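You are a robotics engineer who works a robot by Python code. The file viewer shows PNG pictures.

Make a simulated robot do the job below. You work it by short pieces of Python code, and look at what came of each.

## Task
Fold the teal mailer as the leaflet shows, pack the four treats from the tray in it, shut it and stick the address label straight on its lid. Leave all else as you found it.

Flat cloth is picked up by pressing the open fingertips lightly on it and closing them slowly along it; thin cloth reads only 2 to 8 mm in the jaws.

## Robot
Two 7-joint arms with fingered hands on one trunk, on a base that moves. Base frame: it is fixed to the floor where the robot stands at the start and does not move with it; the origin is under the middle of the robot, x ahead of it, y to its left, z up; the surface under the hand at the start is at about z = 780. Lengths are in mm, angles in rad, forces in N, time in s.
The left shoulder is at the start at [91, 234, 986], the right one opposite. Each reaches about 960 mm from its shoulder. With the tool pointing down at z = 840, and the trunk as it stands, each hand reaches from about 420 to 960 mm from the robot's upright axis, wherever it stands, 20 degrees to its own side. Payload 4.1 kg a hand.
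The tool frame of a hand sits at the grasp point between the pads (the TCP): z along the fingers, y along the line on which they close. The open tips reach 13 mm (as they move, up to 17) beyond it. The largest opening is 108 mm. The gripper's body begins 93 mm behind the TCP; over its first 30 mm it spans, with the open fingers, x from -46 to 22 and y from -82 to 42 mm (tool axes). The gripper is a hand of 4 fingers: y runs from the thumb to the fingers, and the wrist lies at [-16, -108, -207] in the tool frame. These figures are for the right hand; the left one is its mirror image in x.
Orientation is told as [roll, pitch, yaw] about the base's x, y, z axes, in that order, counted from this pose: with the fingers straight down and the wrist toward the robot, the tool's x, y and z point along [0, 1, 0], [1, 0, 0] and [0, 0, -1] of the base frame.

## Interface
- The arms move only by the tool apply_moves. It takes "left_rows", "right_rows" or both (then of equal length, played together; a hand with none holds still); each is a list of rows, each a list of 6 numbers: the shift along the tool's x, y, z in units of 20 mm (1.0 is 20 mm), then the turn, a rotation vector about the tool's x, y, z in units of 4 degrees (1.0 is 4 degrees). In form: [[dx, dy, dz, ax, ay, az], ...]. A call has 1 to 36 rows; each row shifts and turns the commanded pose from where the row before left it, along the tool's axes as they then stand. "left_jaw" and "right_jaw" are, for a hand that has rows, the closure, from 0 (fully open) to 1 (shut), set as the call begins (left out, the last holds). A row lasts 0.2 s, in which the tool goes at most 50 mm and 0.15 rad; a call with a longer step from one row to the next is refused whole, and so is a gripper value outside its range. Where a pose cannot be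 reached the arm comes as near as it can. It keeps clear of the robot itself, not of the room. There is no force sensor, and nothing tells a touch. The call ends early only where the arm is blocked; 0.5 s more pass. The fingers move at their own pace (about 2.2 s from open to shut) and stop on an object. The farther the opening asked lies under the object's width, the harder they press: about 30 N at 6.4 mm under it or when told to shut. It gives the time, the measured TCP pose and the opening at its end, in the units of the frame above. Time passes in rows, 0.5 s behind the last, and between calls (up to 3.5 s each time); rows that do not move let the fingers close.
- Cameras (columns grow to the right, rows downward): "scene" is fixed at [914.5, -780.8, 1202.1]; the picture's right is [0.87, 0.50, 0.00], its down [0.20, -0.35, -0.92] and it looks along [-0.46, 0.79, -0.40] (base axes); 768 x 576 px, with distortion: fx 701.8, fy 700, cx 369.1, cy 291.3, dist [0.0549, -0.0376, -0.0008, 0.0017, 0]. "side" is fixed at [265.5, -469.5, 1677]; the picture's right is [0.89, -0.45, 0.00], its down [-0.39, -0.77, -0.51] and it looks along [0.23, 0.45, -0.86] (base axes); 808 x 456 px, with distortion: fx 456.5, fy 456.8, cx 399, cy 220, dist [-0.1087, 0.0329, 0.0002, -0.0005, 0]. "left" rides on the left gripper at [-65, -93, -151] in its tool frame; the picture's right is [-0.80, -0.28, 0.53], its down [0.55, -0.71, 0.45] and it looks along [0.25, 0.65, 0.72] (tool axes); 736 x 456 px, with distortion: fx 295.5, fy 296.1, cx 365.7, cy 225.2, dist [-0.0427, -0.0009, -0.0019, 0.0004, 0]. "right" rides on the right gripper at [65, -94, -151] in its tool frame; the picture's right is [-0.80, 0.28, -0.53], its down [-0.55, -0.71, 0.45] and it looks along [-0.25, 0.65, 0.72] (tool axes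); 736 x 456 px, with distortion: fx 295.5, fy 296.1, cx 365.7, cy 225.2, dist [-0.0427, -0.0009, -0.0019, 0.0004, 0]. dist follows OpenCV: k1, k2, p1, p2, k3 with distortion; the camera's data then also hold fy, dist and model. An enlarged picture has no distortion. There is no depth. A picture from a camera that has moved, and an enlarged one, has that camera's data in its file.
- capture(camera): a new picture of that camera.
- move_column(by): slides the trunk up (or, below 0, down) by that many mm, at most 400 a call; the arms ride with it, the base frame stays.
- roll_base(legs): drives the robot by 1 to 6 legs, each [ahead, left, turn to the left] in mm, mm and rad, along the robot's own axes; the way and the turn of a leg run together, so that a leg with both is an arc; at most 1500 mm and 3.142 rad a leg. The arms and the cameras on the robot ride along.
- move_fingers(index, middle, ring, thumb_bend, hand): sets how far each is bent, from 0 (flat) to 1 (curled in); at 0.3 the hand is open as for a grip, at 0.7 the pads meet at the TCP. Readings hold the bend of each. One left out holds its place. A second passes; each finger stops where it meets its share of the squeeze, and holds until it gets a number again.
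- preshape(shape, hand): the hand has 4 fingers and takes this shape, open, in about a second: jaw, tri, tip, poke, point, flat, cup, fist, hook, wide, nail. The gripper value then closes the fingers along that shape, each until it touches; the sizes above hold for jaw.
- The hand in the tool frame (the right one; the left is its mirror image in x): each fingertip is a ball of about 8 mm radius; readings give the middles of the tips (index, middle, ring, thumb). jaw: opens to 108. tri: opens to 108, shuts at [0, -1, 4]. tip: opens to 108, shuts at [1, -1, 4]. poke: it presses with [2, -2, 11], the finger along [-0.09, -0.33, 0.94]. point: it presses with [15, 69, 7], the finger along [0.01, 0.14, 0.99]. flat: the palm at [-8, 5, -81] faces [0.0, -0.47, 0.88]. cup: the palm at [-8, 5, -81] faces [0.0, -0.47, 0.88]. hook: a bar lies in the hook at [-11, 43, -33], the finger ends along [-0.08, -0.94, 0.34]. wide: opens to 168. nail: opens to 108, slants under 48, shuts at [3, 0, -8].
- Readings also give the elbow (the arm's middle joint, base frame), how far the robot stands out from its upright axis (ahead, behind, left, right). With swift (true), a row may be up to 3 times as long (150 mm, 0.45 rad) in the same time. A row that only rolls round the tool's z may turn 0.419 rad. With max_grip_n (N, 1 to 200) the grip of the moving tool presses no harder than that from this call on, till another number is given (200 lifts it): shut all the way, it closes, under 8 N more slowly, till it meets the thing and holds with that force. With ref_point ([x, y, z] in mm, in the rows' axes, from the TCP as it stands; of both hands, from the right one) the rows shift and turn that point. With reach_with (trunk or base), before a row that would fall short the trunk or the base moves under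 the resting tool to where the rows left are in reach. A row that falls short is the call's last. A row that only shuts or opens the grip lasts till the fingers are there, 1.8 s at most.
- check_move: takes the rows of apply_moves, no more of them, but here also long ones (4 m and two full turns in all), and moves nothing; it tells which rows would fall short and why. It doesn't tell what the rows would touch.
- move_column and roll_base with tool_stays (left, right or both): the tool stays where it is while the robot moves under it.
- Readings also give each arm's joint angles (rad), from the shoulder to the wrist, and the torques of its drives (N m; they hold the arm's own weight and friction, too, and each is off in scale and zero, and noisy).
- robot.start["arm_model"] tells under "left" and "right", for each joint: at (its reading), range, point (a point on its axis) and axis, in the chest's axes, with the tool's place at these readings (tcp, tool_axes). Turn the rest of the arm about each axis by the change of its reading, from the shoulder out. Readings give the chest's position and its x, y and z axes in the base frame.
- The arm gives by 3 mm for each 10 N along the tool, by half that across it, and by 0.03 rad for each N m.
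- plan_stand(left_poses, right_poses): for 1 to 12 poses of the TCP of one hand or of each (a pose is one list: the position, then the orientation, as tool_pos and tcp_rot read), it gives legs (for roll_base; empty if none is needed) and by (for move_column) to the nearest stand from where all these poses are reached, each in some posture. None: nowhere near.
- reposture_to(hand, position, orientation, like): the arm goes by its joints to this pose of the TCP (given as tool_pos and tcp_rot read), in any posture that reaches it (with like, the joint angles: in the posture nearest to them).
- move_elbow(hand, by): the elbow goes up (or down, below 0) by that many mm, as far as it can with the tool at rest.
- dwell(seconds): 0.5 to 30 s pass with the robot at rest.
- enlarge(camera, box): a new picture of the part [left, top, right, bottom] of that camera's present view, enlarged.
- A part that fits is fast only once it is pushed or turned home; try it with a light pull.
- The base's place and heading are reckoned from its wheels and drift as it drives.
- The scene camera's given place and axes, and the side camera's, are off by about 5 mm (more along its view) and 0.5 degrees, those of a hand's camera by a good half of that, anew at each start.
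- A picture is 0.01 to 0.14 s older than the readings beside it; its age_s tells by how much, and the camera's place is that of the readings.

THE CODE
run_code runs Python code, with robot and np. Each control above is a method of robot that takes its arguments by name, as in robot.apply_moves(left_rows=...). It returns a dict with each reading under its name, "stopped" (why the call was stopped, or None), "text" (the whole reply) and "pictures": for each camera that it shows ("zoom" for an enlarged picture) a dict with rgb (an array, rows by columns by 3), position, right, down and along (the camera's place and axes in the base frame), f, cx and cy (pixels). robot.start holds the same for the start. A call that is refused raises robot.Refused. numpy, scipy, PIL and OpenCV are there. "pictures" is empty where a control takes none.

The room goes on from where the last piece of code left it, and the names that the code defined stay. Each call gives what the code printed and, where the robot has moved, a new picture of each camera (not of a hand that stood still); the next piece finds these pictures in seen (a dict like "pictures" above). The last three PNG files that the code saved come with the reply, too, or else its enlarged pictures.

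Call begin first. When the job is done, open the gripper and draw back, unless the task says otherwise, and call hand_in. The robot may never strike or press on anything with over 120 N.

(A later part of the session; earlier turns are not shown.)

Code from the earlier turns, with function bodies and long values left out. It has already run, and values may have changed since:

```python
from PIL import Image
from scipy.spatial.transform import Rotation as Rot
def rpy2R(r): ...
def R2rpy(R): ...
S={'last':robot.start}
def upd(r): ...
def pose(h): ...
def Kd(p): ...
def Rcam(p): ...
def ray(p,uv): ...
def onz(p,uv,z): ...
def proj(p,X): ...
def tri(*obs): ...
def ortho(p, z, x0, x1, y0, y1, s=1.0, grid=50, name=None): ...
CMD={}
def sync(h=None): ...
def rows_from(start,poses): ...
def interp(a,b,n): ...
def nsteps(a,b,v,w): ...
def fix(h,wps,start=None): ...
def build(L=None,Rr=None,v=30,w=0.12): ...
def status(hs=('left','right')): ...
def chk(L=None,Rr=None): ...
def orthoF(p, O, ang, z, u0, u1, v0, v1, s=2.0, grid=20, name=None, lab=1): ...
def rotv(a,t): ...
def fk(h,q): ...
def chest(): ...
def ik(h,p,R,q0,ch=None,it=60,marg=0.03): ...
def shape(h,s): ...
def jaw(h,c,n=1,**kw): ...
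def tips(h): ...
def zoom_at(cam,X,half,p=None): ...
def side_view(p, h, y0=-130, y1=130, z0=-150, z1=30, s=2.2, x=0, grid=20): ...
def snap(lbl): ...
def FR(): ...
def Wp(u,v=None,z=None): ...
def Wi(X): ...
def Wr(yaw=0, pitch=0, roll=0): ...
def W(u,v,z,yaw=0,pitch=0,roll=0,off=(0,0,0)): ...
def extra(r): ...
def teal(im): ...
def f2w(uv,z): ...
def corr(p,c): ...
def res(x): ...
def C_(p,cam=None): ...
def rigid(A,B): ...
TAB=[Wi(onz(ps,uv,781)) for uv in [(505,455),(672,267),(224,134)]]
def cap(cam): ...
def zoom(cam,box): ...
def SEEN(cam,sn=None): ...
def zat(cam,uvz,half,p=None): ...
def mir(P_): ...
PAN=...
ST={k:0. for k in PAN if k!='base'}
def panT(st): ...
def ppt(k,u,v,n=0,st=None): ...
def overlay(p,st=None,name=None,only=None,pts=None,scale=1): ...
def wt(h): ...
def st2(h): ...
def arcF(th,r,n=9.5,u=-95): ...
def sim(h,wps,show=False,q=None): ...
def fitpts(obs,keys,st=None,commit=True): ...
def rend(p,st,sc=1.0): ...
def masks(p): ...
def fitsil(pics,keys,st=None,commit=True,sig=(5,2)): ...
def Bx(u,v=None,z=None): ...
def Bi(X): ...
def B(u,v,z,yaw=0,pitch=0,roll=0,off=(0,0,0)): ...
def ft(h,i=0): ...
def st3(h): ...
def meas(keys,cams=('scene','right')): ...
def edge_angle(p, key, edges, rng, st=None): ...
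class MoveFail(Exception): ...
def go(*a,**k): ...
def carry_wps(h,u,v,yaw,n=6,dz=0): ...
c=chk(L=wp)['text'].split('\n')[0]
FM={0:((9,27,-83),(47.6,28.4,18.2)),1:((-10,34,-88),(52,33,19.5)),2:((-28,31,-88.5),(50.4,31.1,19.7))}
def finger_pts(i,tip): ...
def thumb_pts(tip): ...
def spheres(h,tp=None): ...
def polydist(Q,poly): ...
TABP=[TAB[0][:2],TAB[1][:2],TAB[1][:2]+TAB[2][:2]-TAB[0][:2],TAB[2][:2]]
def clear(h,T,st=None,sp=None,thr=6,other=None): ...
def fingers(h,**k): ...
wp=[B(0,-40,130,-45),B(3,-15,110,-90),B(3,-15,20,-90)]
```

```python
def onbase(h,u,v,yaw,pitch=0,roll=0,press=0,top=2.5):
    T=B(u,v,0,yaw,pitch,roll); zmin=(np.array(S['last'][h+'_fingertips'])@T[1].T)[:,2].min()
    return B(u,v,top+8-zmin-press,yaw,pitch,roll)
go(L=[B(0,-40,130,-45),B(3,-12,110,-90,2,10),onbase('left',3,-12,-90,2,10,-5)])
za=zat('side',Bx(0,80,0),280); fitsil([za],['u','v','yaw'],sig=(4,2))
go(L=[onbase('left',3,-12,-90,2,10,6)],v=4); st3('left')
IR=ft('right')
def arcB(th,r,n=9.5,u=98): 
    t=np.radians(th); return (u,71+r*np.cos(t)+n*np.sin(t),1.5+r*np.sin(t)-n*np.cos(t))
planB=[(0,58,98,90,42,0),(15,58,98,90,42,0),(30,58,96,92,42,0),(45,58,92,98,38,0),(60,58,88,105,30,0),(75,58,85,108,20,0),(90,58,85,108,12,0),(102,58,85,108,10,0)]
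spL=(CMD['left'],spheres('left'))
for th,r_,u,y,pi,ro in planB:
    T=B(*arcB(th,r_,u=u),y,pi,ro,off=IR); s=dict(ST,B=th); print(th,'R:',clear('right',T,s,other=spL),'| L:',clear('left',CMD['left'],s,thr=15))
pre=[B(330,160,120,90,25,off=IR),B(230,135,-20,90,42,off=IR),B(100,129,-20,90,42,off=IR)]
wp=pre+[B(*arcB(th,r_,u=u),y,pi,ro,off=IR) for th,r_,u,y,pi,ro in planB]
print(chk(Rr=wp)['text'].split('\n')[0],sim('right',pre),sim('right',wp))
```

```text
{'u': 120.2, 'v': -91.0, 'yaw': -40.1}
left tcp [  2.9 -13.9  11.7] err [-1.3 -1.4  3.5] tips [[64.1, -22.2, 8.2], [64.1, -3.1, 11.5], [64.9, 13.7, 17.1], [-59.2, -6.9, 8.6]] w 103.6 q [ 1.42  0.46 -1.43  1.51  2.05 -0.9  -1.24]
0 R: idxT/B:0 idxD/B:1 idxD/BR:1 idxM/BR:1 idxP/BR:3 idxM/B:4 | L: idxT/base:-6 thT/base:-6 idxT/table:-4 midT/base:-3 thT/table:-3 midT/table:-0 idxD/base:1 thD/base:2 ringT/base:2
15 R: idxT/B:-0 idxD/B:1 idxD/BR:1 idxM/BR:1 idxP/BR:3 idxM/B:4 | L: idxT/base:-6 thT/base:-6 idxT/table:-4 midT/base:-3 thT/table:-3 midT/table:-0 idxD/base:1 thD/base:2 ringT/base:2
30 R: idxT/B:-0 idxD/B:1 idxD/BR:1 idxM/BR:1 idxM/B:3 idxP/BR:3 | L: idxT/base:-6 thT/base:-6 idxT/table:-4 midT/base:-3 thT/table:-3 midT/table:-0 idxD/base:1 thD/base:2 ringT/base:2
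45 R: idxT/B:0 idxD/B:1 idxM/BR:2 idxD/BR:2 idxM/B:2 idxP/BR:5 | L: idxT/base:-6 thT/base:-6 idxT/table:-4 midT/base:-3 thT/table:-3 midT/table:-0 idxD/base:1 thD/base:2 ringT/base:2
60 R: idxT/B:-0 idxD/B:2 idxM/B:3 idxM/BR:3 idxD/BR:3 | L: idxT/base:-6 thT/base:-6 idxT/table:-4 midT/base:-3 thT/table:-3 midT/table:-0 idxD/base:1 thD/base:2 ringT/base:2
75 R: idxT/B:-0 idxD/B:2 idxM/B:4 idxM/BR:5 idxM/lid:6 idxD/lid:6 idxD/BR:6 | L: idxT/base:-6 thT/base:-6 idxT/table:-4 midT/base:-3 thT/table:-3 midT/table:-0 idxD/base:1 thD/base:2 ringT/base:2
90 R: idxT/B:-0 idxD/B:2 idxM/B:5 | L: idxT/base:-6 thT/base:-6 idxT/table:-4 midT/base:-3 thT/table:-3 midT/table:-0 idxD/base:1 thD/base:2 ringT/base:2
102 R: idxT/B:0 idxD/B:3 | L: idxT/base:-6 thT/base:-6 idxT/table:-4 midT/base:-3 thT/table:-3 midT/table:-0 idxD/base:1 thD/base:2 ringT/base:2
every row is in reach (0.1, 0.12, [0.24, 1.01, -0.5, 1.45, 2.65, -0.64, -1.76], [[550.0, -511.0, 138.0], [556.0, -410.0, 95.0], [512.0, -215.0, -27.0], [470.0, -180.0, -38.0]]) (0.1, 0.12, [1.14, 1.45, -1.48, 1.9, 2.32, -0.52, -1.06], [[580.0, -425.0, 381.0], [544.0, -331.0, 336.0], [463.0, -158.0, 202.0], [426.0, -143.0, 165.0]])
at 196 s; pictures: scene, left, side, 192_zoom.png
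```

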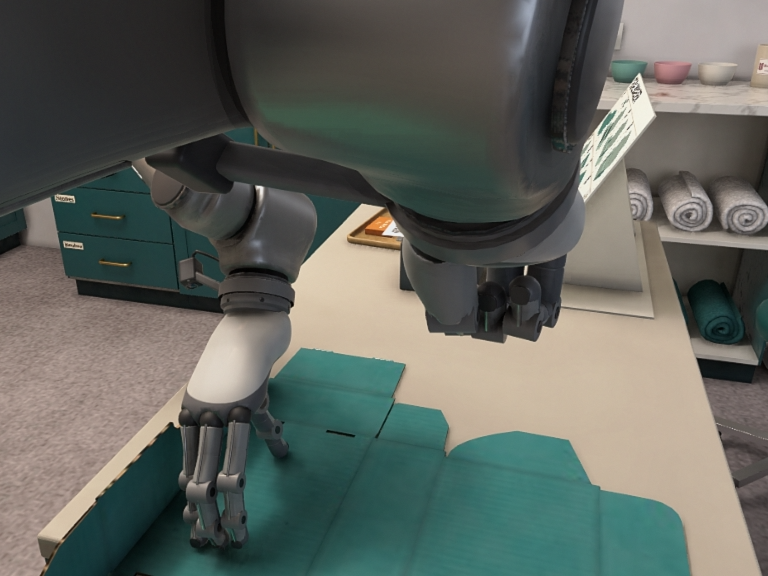

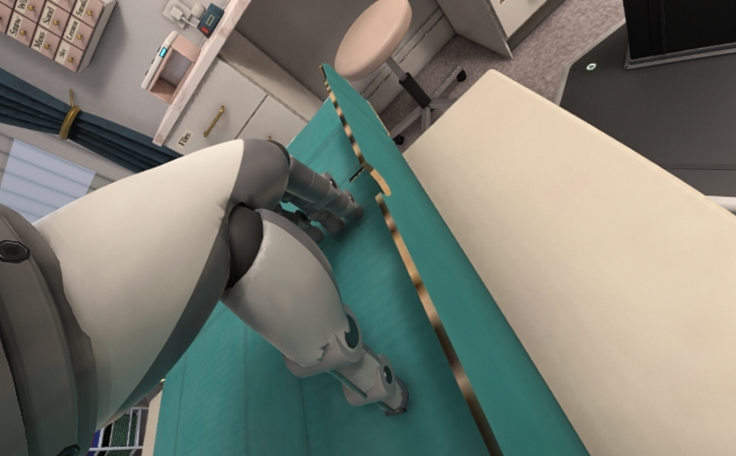

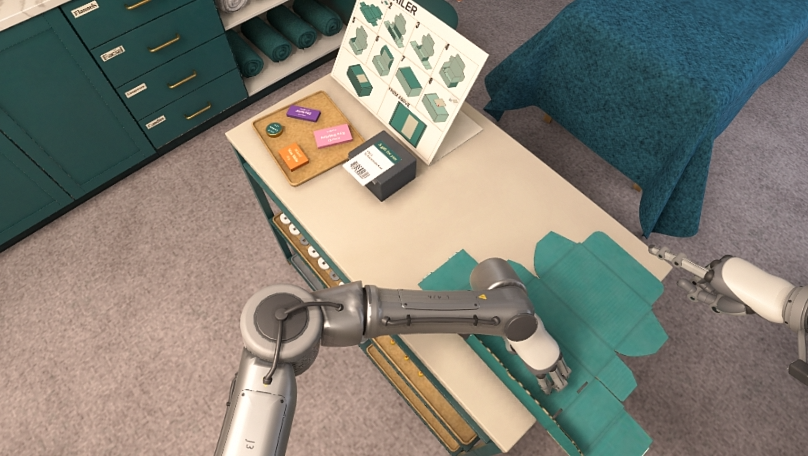

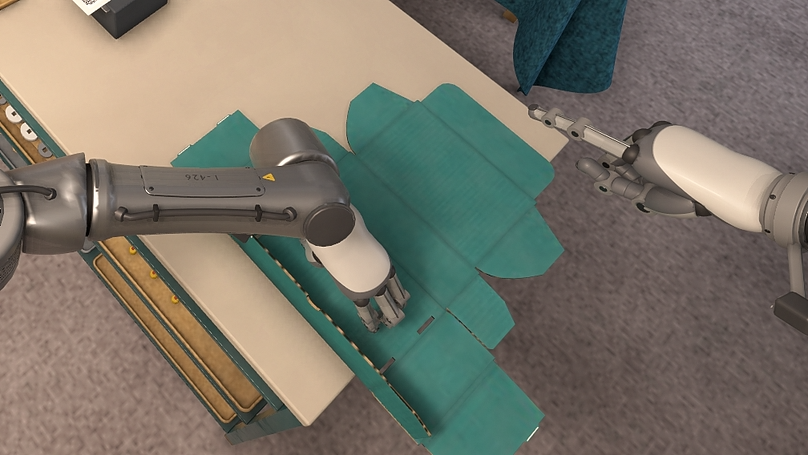

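```python
go(L=[onbase('left',3,-12,-90,2,10,8)],v=4)
go(Rr=pre[:2]); IR=ft('right'); print(IR)
go(Rr=[B(100,129,-20,90,42,off=IR)],v=15); st3('right')
go(Rr=[B(*arcB(th,r_,u=u),y,pi,ro,off=IR) for th,r_,u,y,pi,ro in planB[:4]],v=6,w=0.05); st3('right'); st3('left')
ST['B']=45
overlay(zat('side',Bx(0,80,40),260),name='o1.png',pts=wt('right'));
```

```text
[ 12. 104. -27.]
right tcp [ 159.3  139.4 -108.9] err [-1.  -1.3  0.8] tips [[100.5, 126.7, -19.1], [206.3, 150.7, -70.1], [212.4, 166.1, -65.1], [152.8, 128.3, -63.5]] w 54.4 q [ 0.13  0.85 -0.22  1.52  2.24 -0.74 -1.49]
right tcp [155.9 140.7 -49.8] err [ 1.3  0.2 -0.3] tips [[93.6, 117.8, 31.3], [198.4, 157.5, -7.9], [202.0, 173.5, -2.5], [147.9, 128.4, -4.9]] w 51.6 q [ 0.21  0.98 -0.28  1.6   2.22 -0.8  -1.34]
left tcp [  2.9 -12.7  17.3] err [-0.6 -0.5 11.1] tips [[55.9, -19.5, 11.7], [64.3, -1.1, 17.1], [64.7, 15.4, 22.5], [-55.7, -6.2, 14.8]] w 99.0 q [ 1.44  0.47 -1.45  1.51  2.08 -0.89 -1.24]
at 207 s; pictures: scene, right, left, side, o1.png
```

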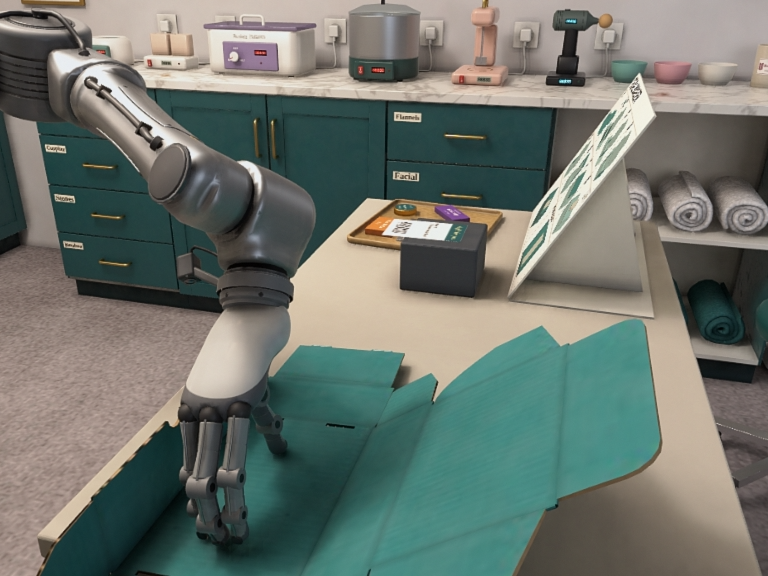

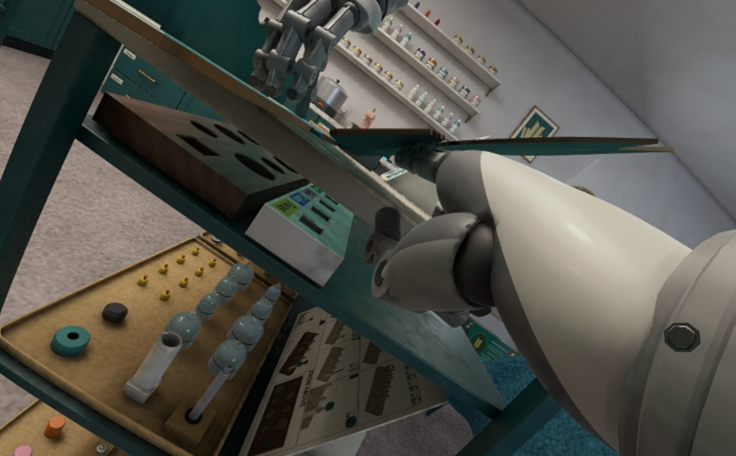

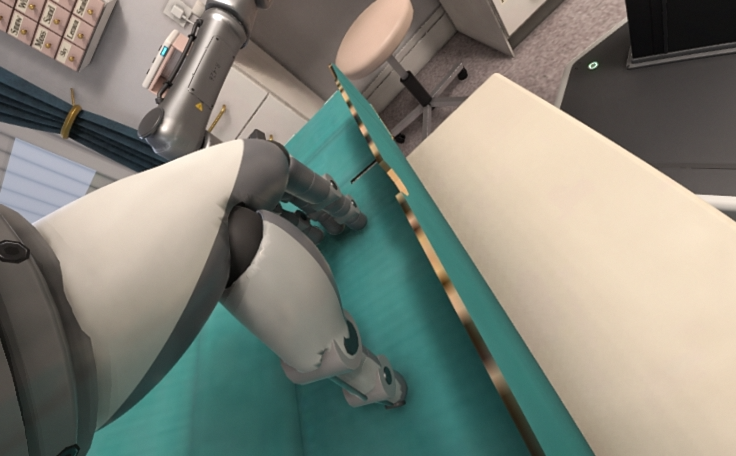

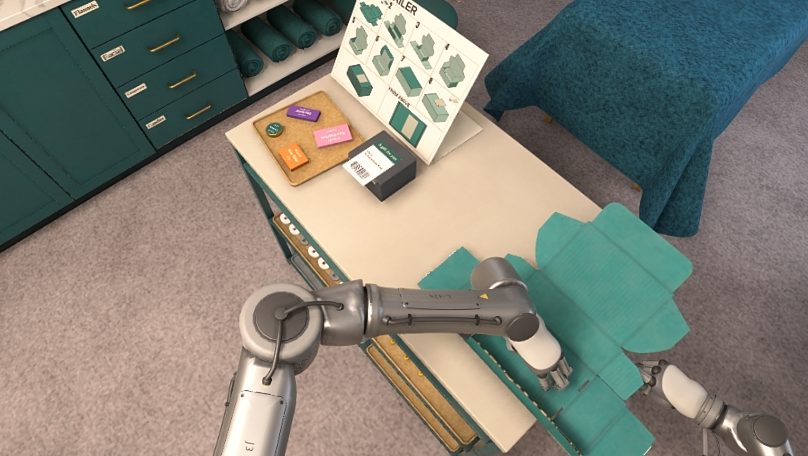

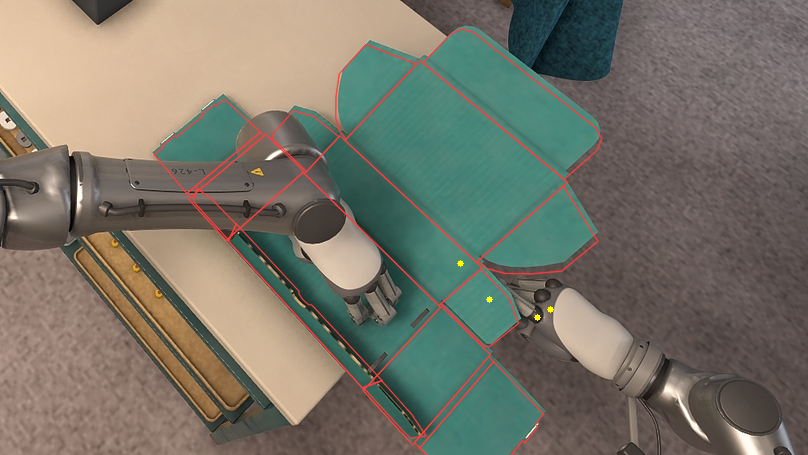

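```python
TL=B(3,-11,6.5,-90,1,5)
planB=[(55,60,88,103,32,0),(65,60,78,108,24,0),(75,60,70,112,18,0),(85,60,62,115,12,0),(95,60,60,115,10,0)]
for th,r_,u,y,pi,ro in planB:
    T=B(*arcB(th,r_,u=u),y,pi,ro,off=IR); s=dict(ST,B=th); print(th,'R:',clear('right',T,s,other=spL))
print([x for x in clear('left',(TL[0]+[0,0,15],TL[1]),dict(ST,B=97),thr=14).split() if 'base' not in x and 'table' not in x])
wp=[B(*arcB(th,r_,u=u),y,pi,ro,off=IR) for th,r_,u,y,pi,ro in planB]
c=chk(Rr=wp)['text'].split('\n')[0]; print(c,sim('right',wp))
go(L=[TL],v=3,w=0.02); st3('left')
go(Rr=wp[:3],v=6,w=0.05); st3('right'); st3('left')
ST['B']=75
overlay(zat('side',Bx(0,60,60),260),name='o1.png',pts=wt('right'));
```

```text
55 R: idxT/B:1 idxD/B:2 idxM/B:3 idxM/BR:4 idxD/BR:4
65 R: idxT/B:1 idxD/B:2 idxM/B:4
75 R: idxT/B:0 idxD/B:2 idxM/B:5
85 R: idxT/B:-0 idxD/B:2 idxM/B:6
95 R: idxT/B:-1 idxD/B:2
['wrist/T:8', 'wrist/lid:12']
every row is in reach (0.0, 0.66, [0.66, 1.2, -0.71, 1.76, 1.94, -0.98, -0.92], [[567.0, -428.0, 251.0], [534.0, -323.0, 243.0], [454.0, -108.0, 203.0], [415.0, -97.0, 165.0]])
left tcp [  2.6 -12.1  13.9] err [-1.  -0.6  7.4] tips [[56.6, -20.1, 9.5], [64.1, -1.4, 12.1], [64.7, 15.6, 16.1], [-54.0, -4.4, 10.7]] w 98.3 q [ 1.44  0.41 -1.44  1.41  2.12 -1.   -1.25]
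right tcp [148.3 141.3   0.9] err [-0.6  1.2  1.7] tips [[68.8, 97.2, 60.0], [169.4, 161.8, 55.4], [167.0, 177.4, 62.4], [129.6, 122.0, 39.8]] w 54.2 q [ 0.51  1.14 -0.54  1.68  2.02 -0.98 -1.05]
left tcp [  2.4 -11.9  14. ] err [-1.1 -0.3  7.5] tips [[56.6, -19.8, 8.8], [63.8, -1.0, 12.4], [64.4, 15.9, 16.4], [-54.3, -4.3, 10.7]] w 98.5 q [ 1.44  0.41 -1.44  1.41  2.12 -1.   -1.25]
at 214 s; pictures: scene, right, left, side, o1.png
```

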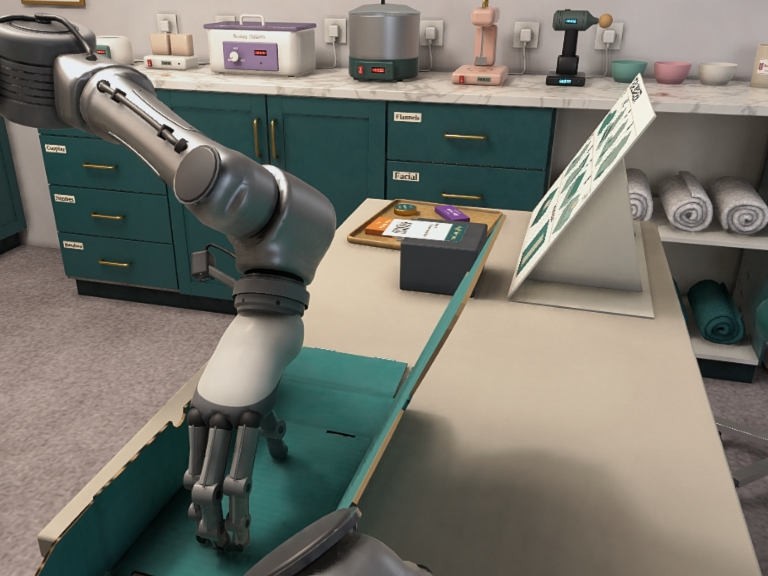

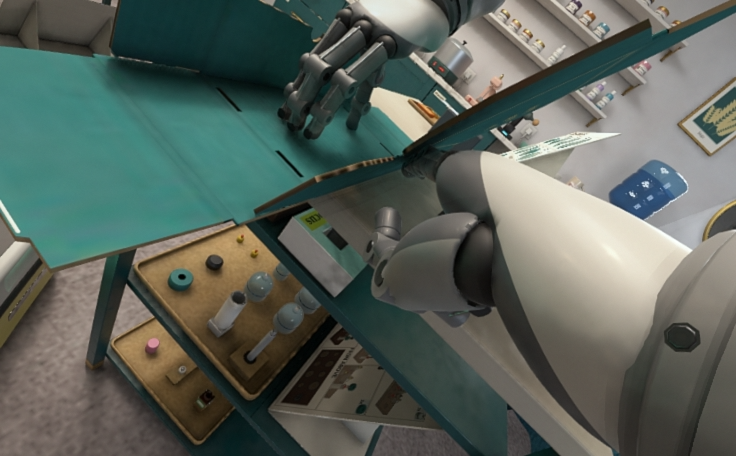

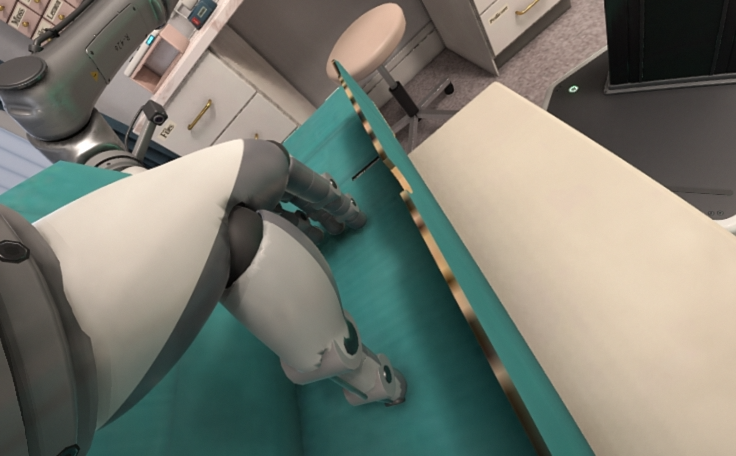

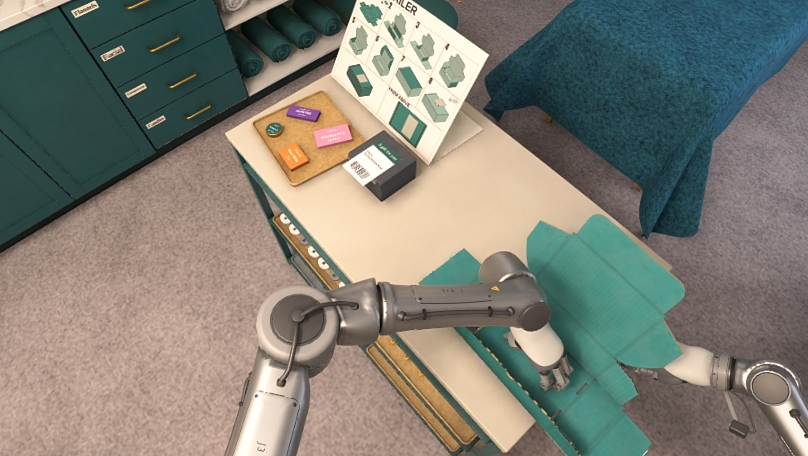

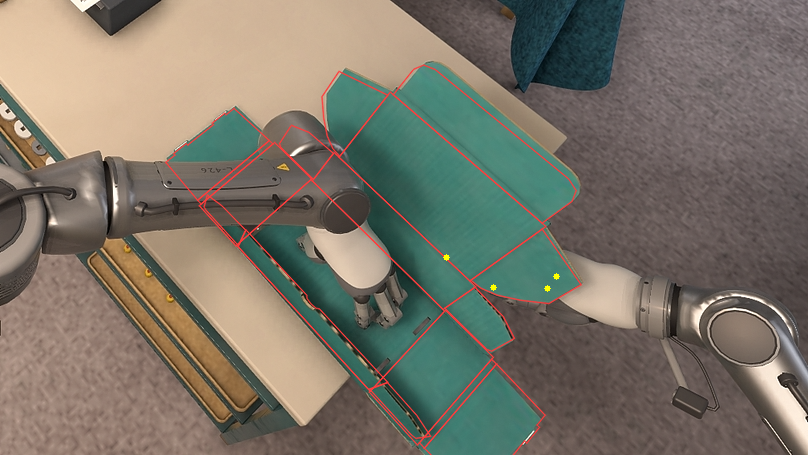

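```python
go(Rr=[B(*arcB(85,60,u=62),115,12,0,off=IR),B(*arcB(97,60,u=60),115,10,0,off=IR)],v=6,w=0.05); st3('right'); st3('left')
ST['B']=96
a=overlay(cap('scene'),pts=wt('right'))
go(Rr=[B(*arcB(85,60,u=62),115,12,0,off=IR),B(*arcB(70,60,u=68),112,18,0,off=IR),B(*arcB(55,60,u=75),110,24,0,off=IR)],v=6,w=0.05)
ST['B']=58
za=zat('side',Bx(0,60,60),260); zb=cap('scene'); fitsil([za,zb],['u','v','yaw','B','lid'],sig=(6,3,2))
overlay(za,name='o1.png',pts=wt('right')); Image.fromarray(np.hstack([a,overlay(zb)])).save('o2.png')
```

```text
right tcp [143.5 126.2  18. ] err [0.5 0.7 0.4] tips [[57.1, 72.6, 68.8], [156.5, 144.2, 75.8], [152.3, 159.2, 83.4], [121.3, 103.6, 53.1]] w 58.3 q [ 0.6   1.18 -0.62  1.79  1.9  -1.02 -0.89]
left tcp [  2.8 -11.9  14. ] err [-0.7 -0.5  7.5] tips [[56.9, -19.4, 9.7], [64.3, -1.1, 12.4], [64.9, 15.8, 16.4], [-55.0, -4.5, 11.0]] w 98.3 q [ 1.44  0.41 -1.44  1.41  2.12 -1.   -1.25]
{'u': 118.3, 'v': -91.2, 'yaw': -41.6, 'B': 57.8, 'lid': -0.8}
at 221 s; pictures: scene, right, side, o1.png, o2.png
```

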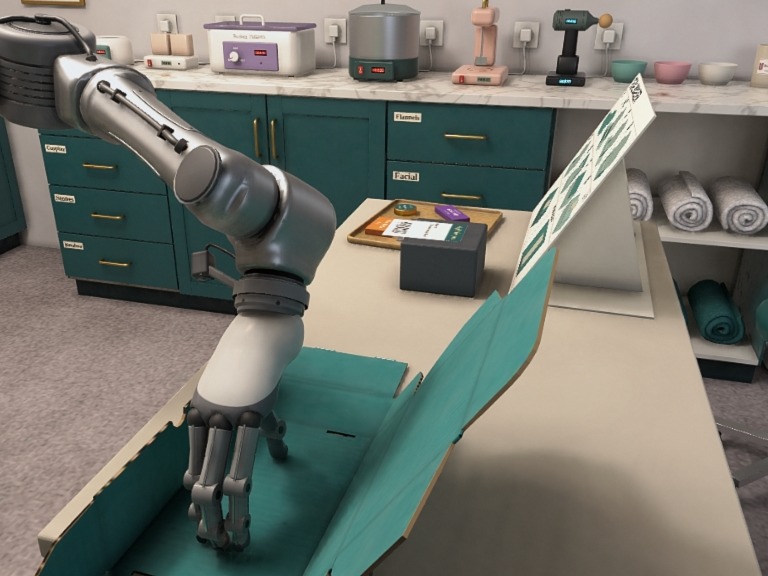

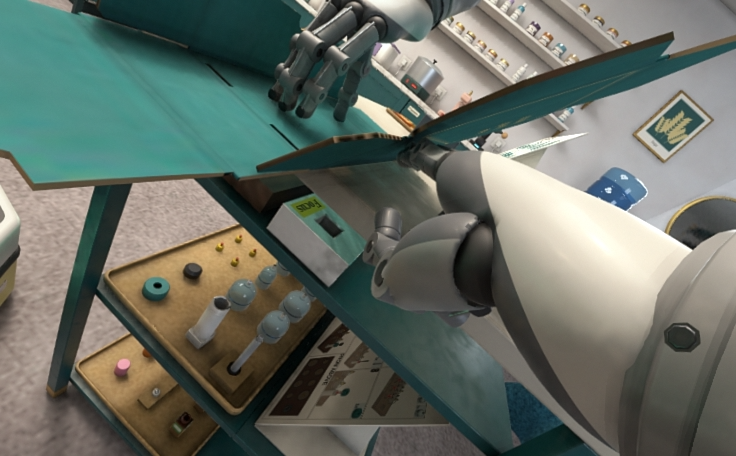

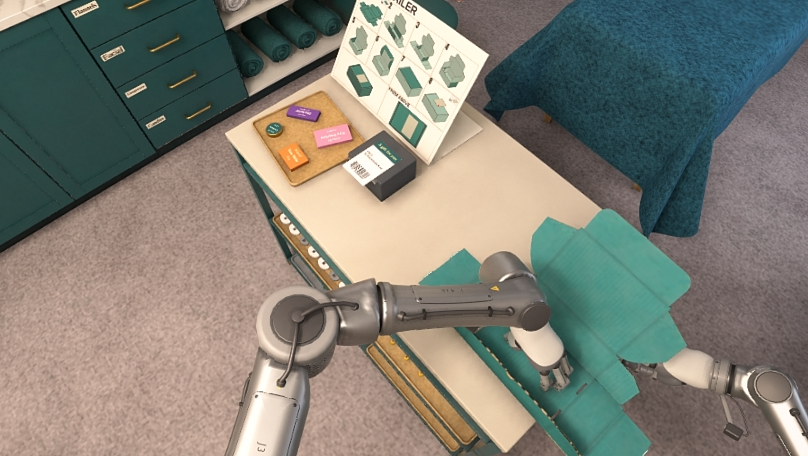

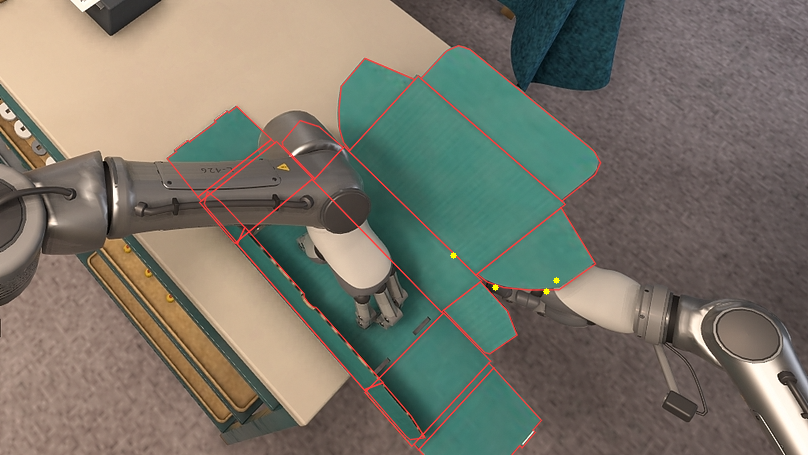

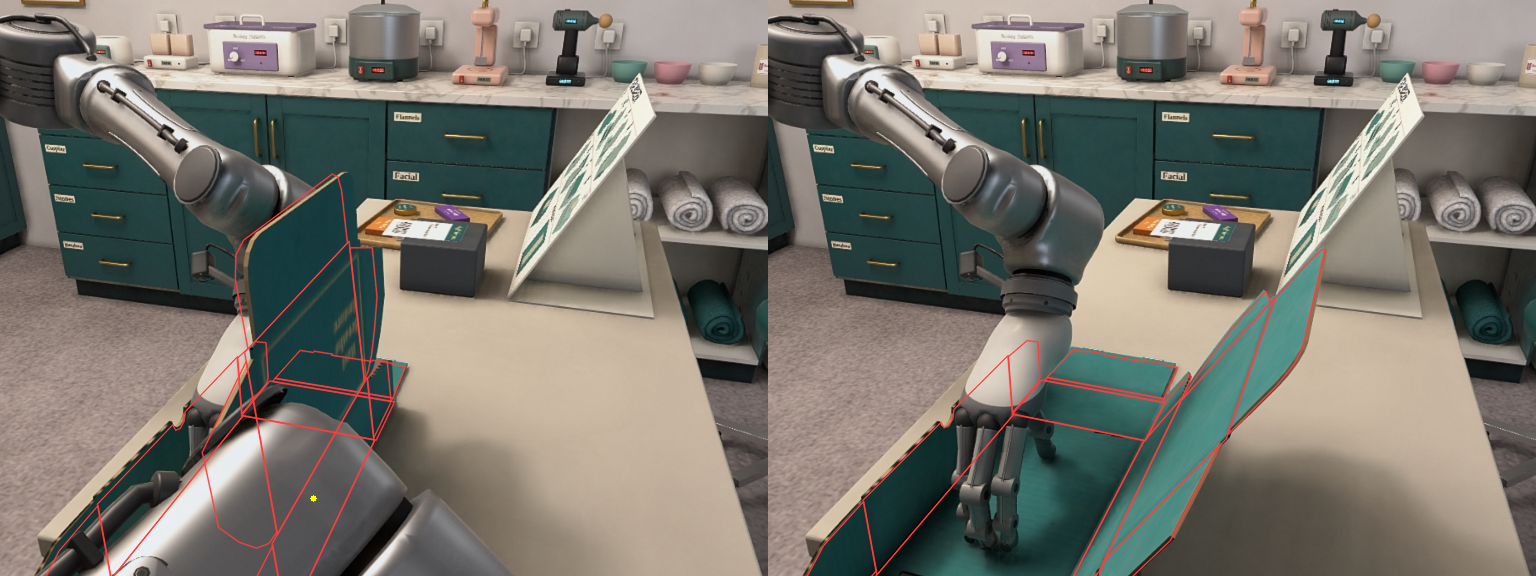

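```python
go(L=[B(3,-12,120,-90,1,5)],v=20)
wp=[B(0,-130,150,-45,0),B(30,-230,90,0,0)]
print(chk(L=wp)['text'].split('\n')[0],sim('left',wp))
go(L=wp[:1])
shape('left','flat'); fingers('left',index=0.0,ring=0.0,middle=0.3,thumb_bend=1.0); upd(robot.dwell(seconds=1)); print(S['last']['left_fingertips'])
tp=np.array(S['last']['left_fingertips']); OL=(tp[0]+tp[2])/2; print(OL)
for y in (0,-10,-20):
  wp=[B(55,-120,80,y,5,off=OL),B(55,-95,25,y,5,off=OL),B(55,-81,25,y,5,off=OL)]
  print(chk(L=wp)['text'].split('\n')[0],sim('left',wp)); print(clear('left',wp[-1],dict(ST,B=140),thr=12))
```

```text
left hand would fall short: row 2 (row 2: joint 3, 4 at its end (1 is at the shoulder); short by 7.0 mm and 0.035 rad; another posture of the arm reaches the last pose; with reach_with the robot looks for a place from which the rows are in reach) (42.7, 0.03, [2.21, 0.57, -2.54, 2.48, -0.06, -0.79, 2.56], [[-249.0, -271.0, 587.0], [-212.0, -267.0, 484.0], [-89.0, -336.0, 297.0], [-67.0, -309.0, 255.0]])
[[-12.5, 104.1, -26.2], [10.1, 62.4, 4.2], [34.8, 105.1, -25.5], [-11.7, 39.4, -36.9]]
[ 11.15 104.6  -25.85]
every row is in reach (45.8, 0.03, [1.73, 0.45, -2.33, 2.35, 0.0, -1.09, 2.3], [[-250.0, -203.0, 412.0], [-198.0, -233.0, 320.0], [-49.0, -355.0, 187.0], [-25.0, -328.0, 146.0]])
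midD/table:-8 midT/table:-8 ringT/F:0 idxT/F:1 midM/table:1 ringD/F:4 idxD/F:8 ringM/F:8
every row is in reach (27.7, 0.03, [1.53, 0.65, -2.16, 2.33, -0.01, -0.93, 1.87], [[-344.0, -215.0, 360.0], [-270.0, -236.0, 281.0], [-76.0, -326.0, 187.0], [-47.0, -303.0, 146.0]])
midD/table:-8 midT/table:-8 ringT/F:-4 ringD/F:-0 midM/table:1 ringM/F:4 idxT/F:5 idxD/F:12
every row is in reach (11.7, 0.03, [1.3, 0.8, -1.9, 2.31, 0.17, -0.78, 1.36], [[-413.0, -247.0, 303.0], [-321.0, -254.0, 241.0], [-97.0, -292.0, 187.0], [-65.0, -275.0, 146.0]])
ringT/F:-8 midD/table:-8 midT/table:-8 ringD/F:-4 ringM/F:0 midM/table:1 idxT/F:9
at 231 s; pictures: scene, left, side
```

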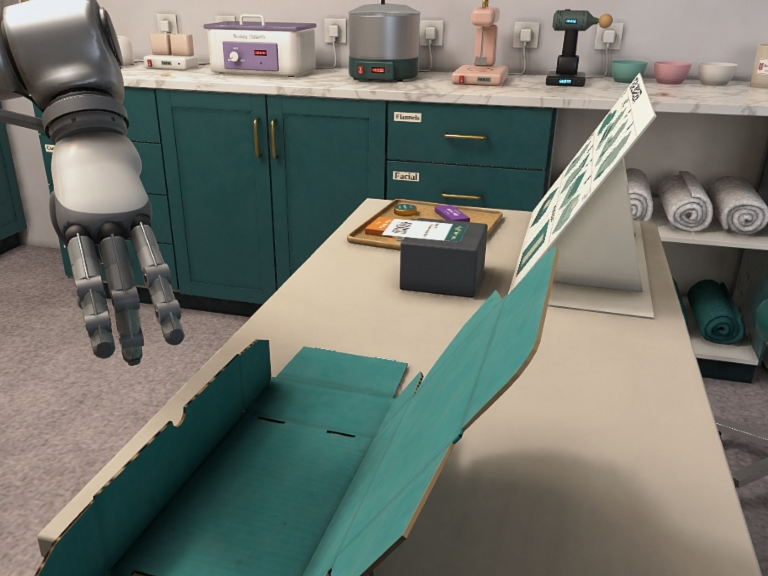

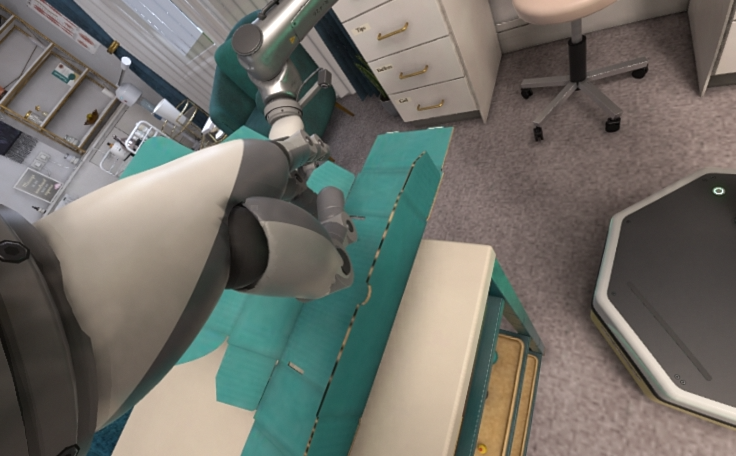

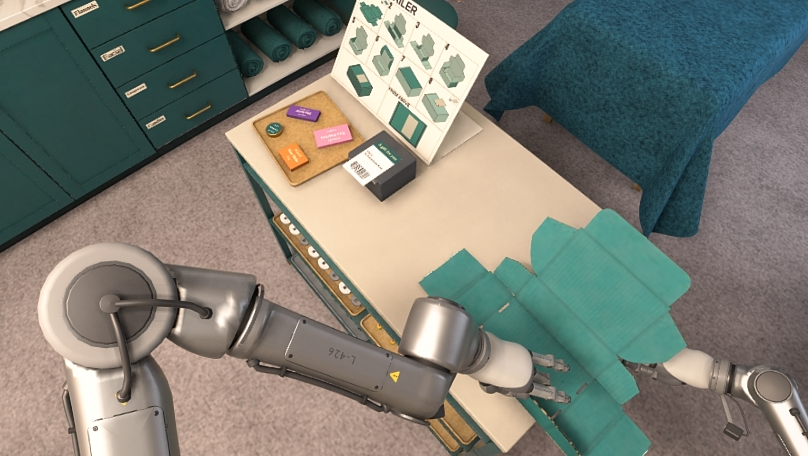

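```python
fingers('left',middle=1.0); upd(robot.dwell(seconds=0.6)); tp=np.array(S['last']['left_fingertips']); OL=(tp[0]+tp[2])/2; print(tp)
wp=[B(45,-110,130,-25,0,off=OL),B(52,-105,70,-5,3,off=OL),B(52,-95,22,0,3,off=OL),B(52,-81,22,0,3,off=OL)]
c=chk(L=wp)['text'].split('\n')[0]; print(c,clear('left',wp[-1],dict(ST,B=140),thr=12))
assert c.startswith('every')
go(L=wp[:3],v=20); go(L=wp[3:],v=5); st3('left')
planB=[(70,60,62,112,18,0),(85,60,55,115,12,0),(100,60,55,115,10,0),(112,60,55,115,10,0),(124,60,55,112,10,0),(136,60,55,110,10,0)]
for th,r_,u,y,pi,ro in planB:
    T=B(*arcB(th,r_,u=u),y,pi,ro,off=IR); s=dict(ST,B=th); print(th,'R:',clear('right',T,s,other=(CMD['left'],spheres('left'))))
wp=[B(*arcB(th,r_,u=u),y,pi,ro,off=IR) for th,r_,u,y,pi,ro in planB]
c=chk(Rr=wp)['text'].split('\n')[0]; print(c,sim('right',wp))
go(Rr=wp[:3],v=6,w=0.05); st3('right'); st3('left')
ST['B']=98
overlay(zat('side',Bx(0,20,60),260),name='o1.png',pts=wt('right'));
```

```text
[[-12.5 104.1 -26.2]
 [ 11.5 -13.1 -28.2]
 [ 34.8 105.1 -25.5]
 [-11.7  39.4 -36.9]]
every row is in reach ringT/F:0 idxT/F:1 ringD/F:3 ringM/F:8 idxD/F:8 midM/table:11
left tcp [  61.7 -185.2   -8.5] err [-1.8  0.1  0.8] tips [[74.1, -82.5, 22.7], [50.6, -195.5, 52.9], [26.8, -81.4, 22.0], [74.9, -147.3, 31.2]] w 50.5 q [ 1.5   0.58 -2.08  2.39  0.14 -1.16  1.93]
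70 R: idxT/B:0 idxD/B:2 idxM/B:4 idxM/lid:5 idxD/lid:5
85 R: idxT/B:0 idxD/B:3
100 R: idxT/B:0 idxD/B:4
112 R: idxT/B:0 idxD/B:5
124 R: idxT/B:0 idxD/B:5
136 R: idxT/B:0 idxD/B:4
every row is in reach (0.1, 0.5, [0.58, 1.28, -0.77, 2.01, 1.74, -0.75, -0.62], [[582.0, -458.0, 258.0], [530.0, -362.0, 239.0], [416.0, -164.0, 190.0], [379.0, -149.0, 153.0]])
right tcp [138.2 121.3  18.2] err [-0.8 -0.4  0.6] tips [[52.5, 67.2, 68.0], [151.2, 139.7, 75.9], [147.1, 154.7, 83.3], [115.9, 99.0, 53.4]] w 58.2 q [ 0.6   1.2  -0.64  1.83  1.88 -0.96 -0.83]
left tcp [  63.  -187.5   -8.3] err [-2.4 -2.4  1. ] tips [[74.8, -84.8, 23.1], [51.6, -198.0, 53.0], [26.0, -81.9, 26.1], [75.7, -149.7, 31.5]] w 50.3 q [ 1.49  0.58 -2.09  2.39  0.13 -1.17  1.94]
at 239 s; pictures: scene, right, left, side, o1.png
```

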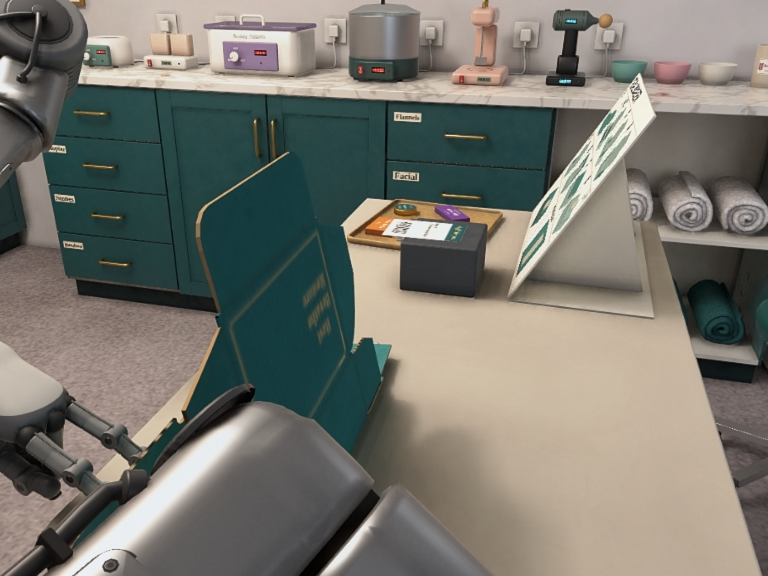

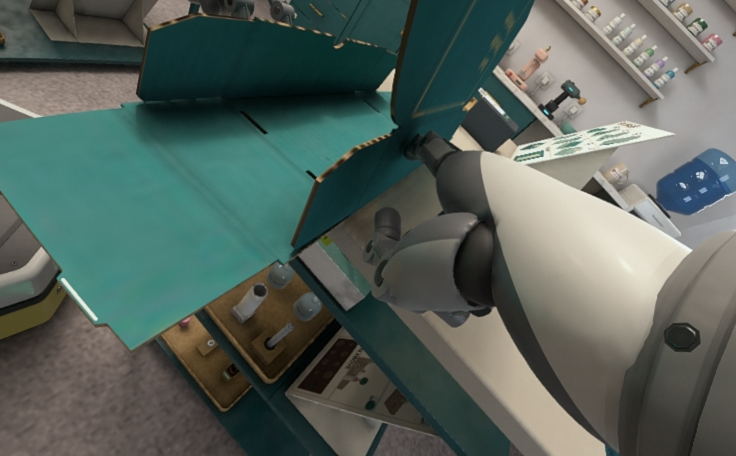

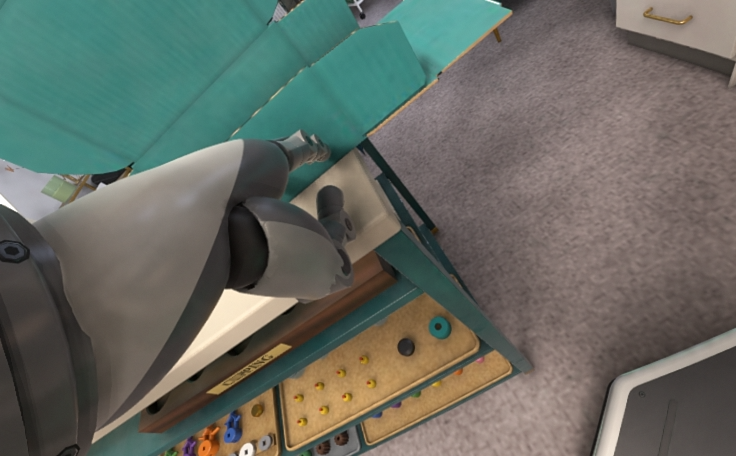

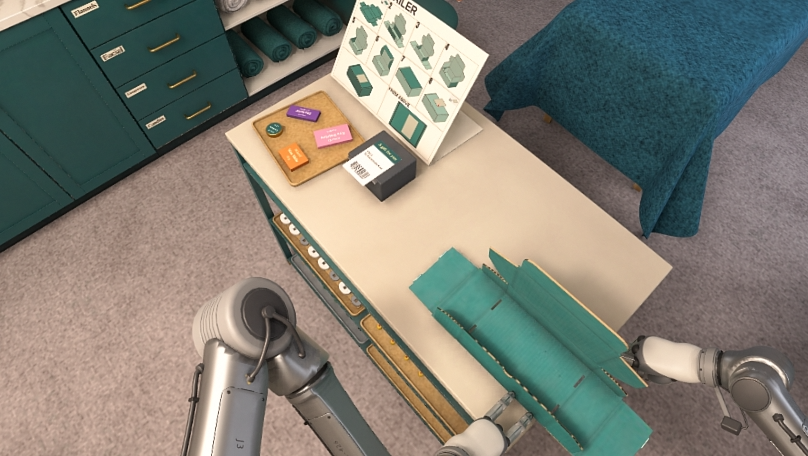

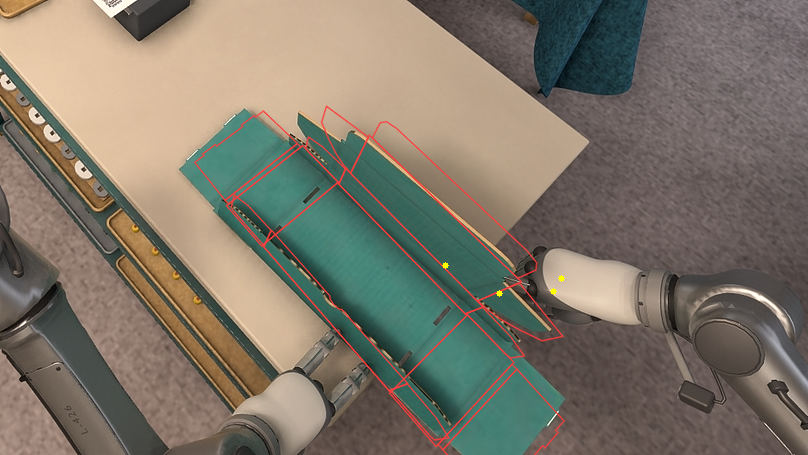

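```python
ST.update(tx=0.,ty=0.,z=0.)
def panT(st):
    Rz=Rot.from_euler('z',st['yaw'],degrees=True).as_matrix(); Rt=Rot.from_euler('xy',[st.get('tx',0),st.get('ty',0)],degrees=True).as_matrix(); pv=np.array([0,-71.,0])
    T={'base':(Rz@Rt,np.array([st['u'],st['v'],1.5+st.get('z',0)])+Rz@(pv-Rt@pv))}
    for k,(par,pt,ax,_) in PAN.items():
        if par is None: continue
        R,t=T[par]; Ri=rotv(np.array([ax[0],ax[1],0.]),np.radians(st[k])); p=np.array([pt[0],pt[1],0.])
        T[k]=(R@Ri,t+R@(p-Ri@p))
    return T
za=zat('side',Bx(0,20,60),280); zb=cap('scene'); zc=cap('right')
ST.update(yaw=-37,u=111,v=-96,B=95,tx=5,F=100)
fitsil([za,zb],['u','v','yaw','B','tx','F'],sig=(8,4,2))
overlay(za,name='o1.png'); Image.fromarray(np.hstack([overlay(zc),overlay(zb)[60:516]])).save('o2.png')
```

```text
{'u': 110.0, 'v': -88.3, 'yaw': -43.2, 'B': 100.1, 'tx': 0.3, 'F': 97.5}
at 241 s; pictures: o1.png, o2.png
```

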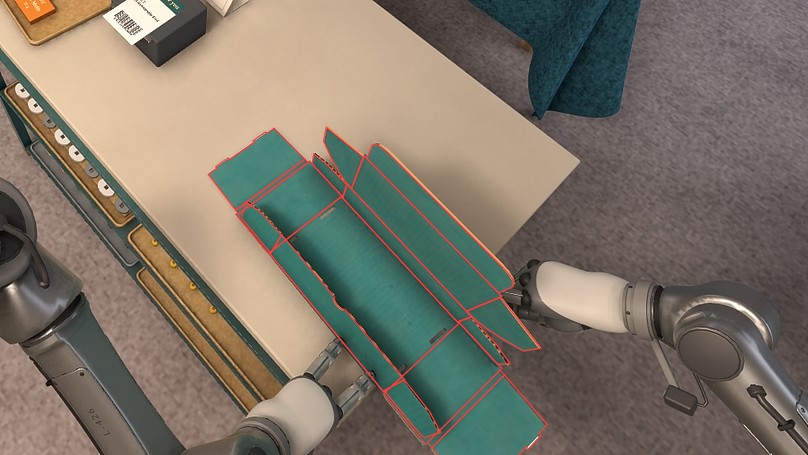

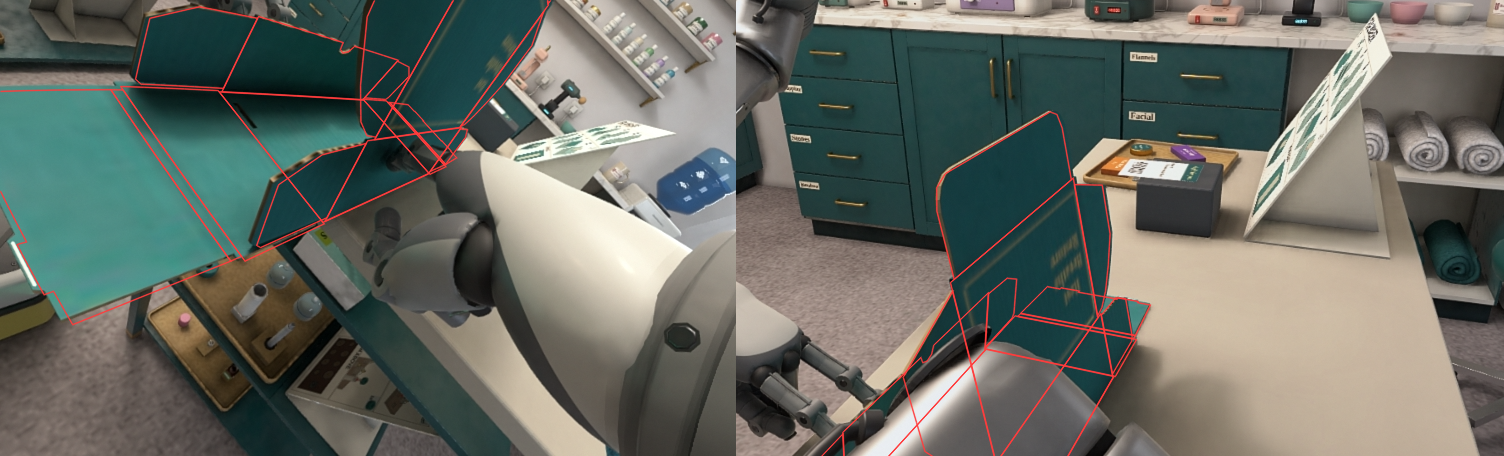

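```python
st3('right'); st3('left')
wp=[B(*arcB(th,60,u=60),112,10,0,off=IR) for th in (108,116,124,132)]
go(Rr=wp,v=5,w=0.05); st3('right'); st3('left')
ST.update(B=128,tx=0,F=102)
za=zat('side',Bx(0,20,60),280); zb=cap('scene'); zc=cap('right')
fitsil([za,zb],['u','v','yaw','B','lid','ty'],sig=(8,4,2))
overlay(za,name='o1.png'); Image.fromarray(np.hstack([overlay(zc),overlay(zb)[60:516]])).save('o2.png')
```

```text
right tcp [142.7 128.8  18.2] err [-0.8 -0.4  0.6] tips [[58.6, 72.2, 68.0], [155.2, 147.5, 75.9], [150.7, 162.5, 83.3], [121.1, 105.8, 53.4]] w 58.2 q [ 0.6   1.2  -0.64  1.83  1.88 -0.96 -0.83]
left tcp [  76.4 -182.    -8.3] err [-2.4 -2.4  1. ] tips [[85.2, -79.0, 23.1], [65.3, -192.9, 53.0], [36.5, -77.5, 26.1], [88.1, -143.9, 31.5]] w 50.3 q [ 1.49  0.58 -2.09  2.39  0.13 -1.17  1.94]
right tcp [145.7  87.2   9.1] err [0.7 1.4 1.3] tips [[66.6, 36.4, 48.4], [160.1, 105.0, 66.7], [156.9, 120.3, 74.1], [122.4, 66.3, 44.5]] w 49.1 q [ 0.53  1.25 -0.69  2.02  1.72 -0.79 -0.62]
left tcp [  75.7 -181.1   -9.2] err [-2.3 -1.2  0.1] tips [[85.3, -78.3, 22.6], [64.7, -192.1, 52.1], [35.4, -79.8, 19.6], [87.7, -143.1, 30.7]] w 50.4 q [ 1.49  0.58 -2.09  2.39  0.13 -1.16  1.94]
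{'u': 115.1, 'v': -99.2, 'yaw': -43.6, 'B': 124.8, 'lid': -4.6, 'ty': 2.0}
at 244 s; pictures: scene, right, side, o1.png, o2.png
```

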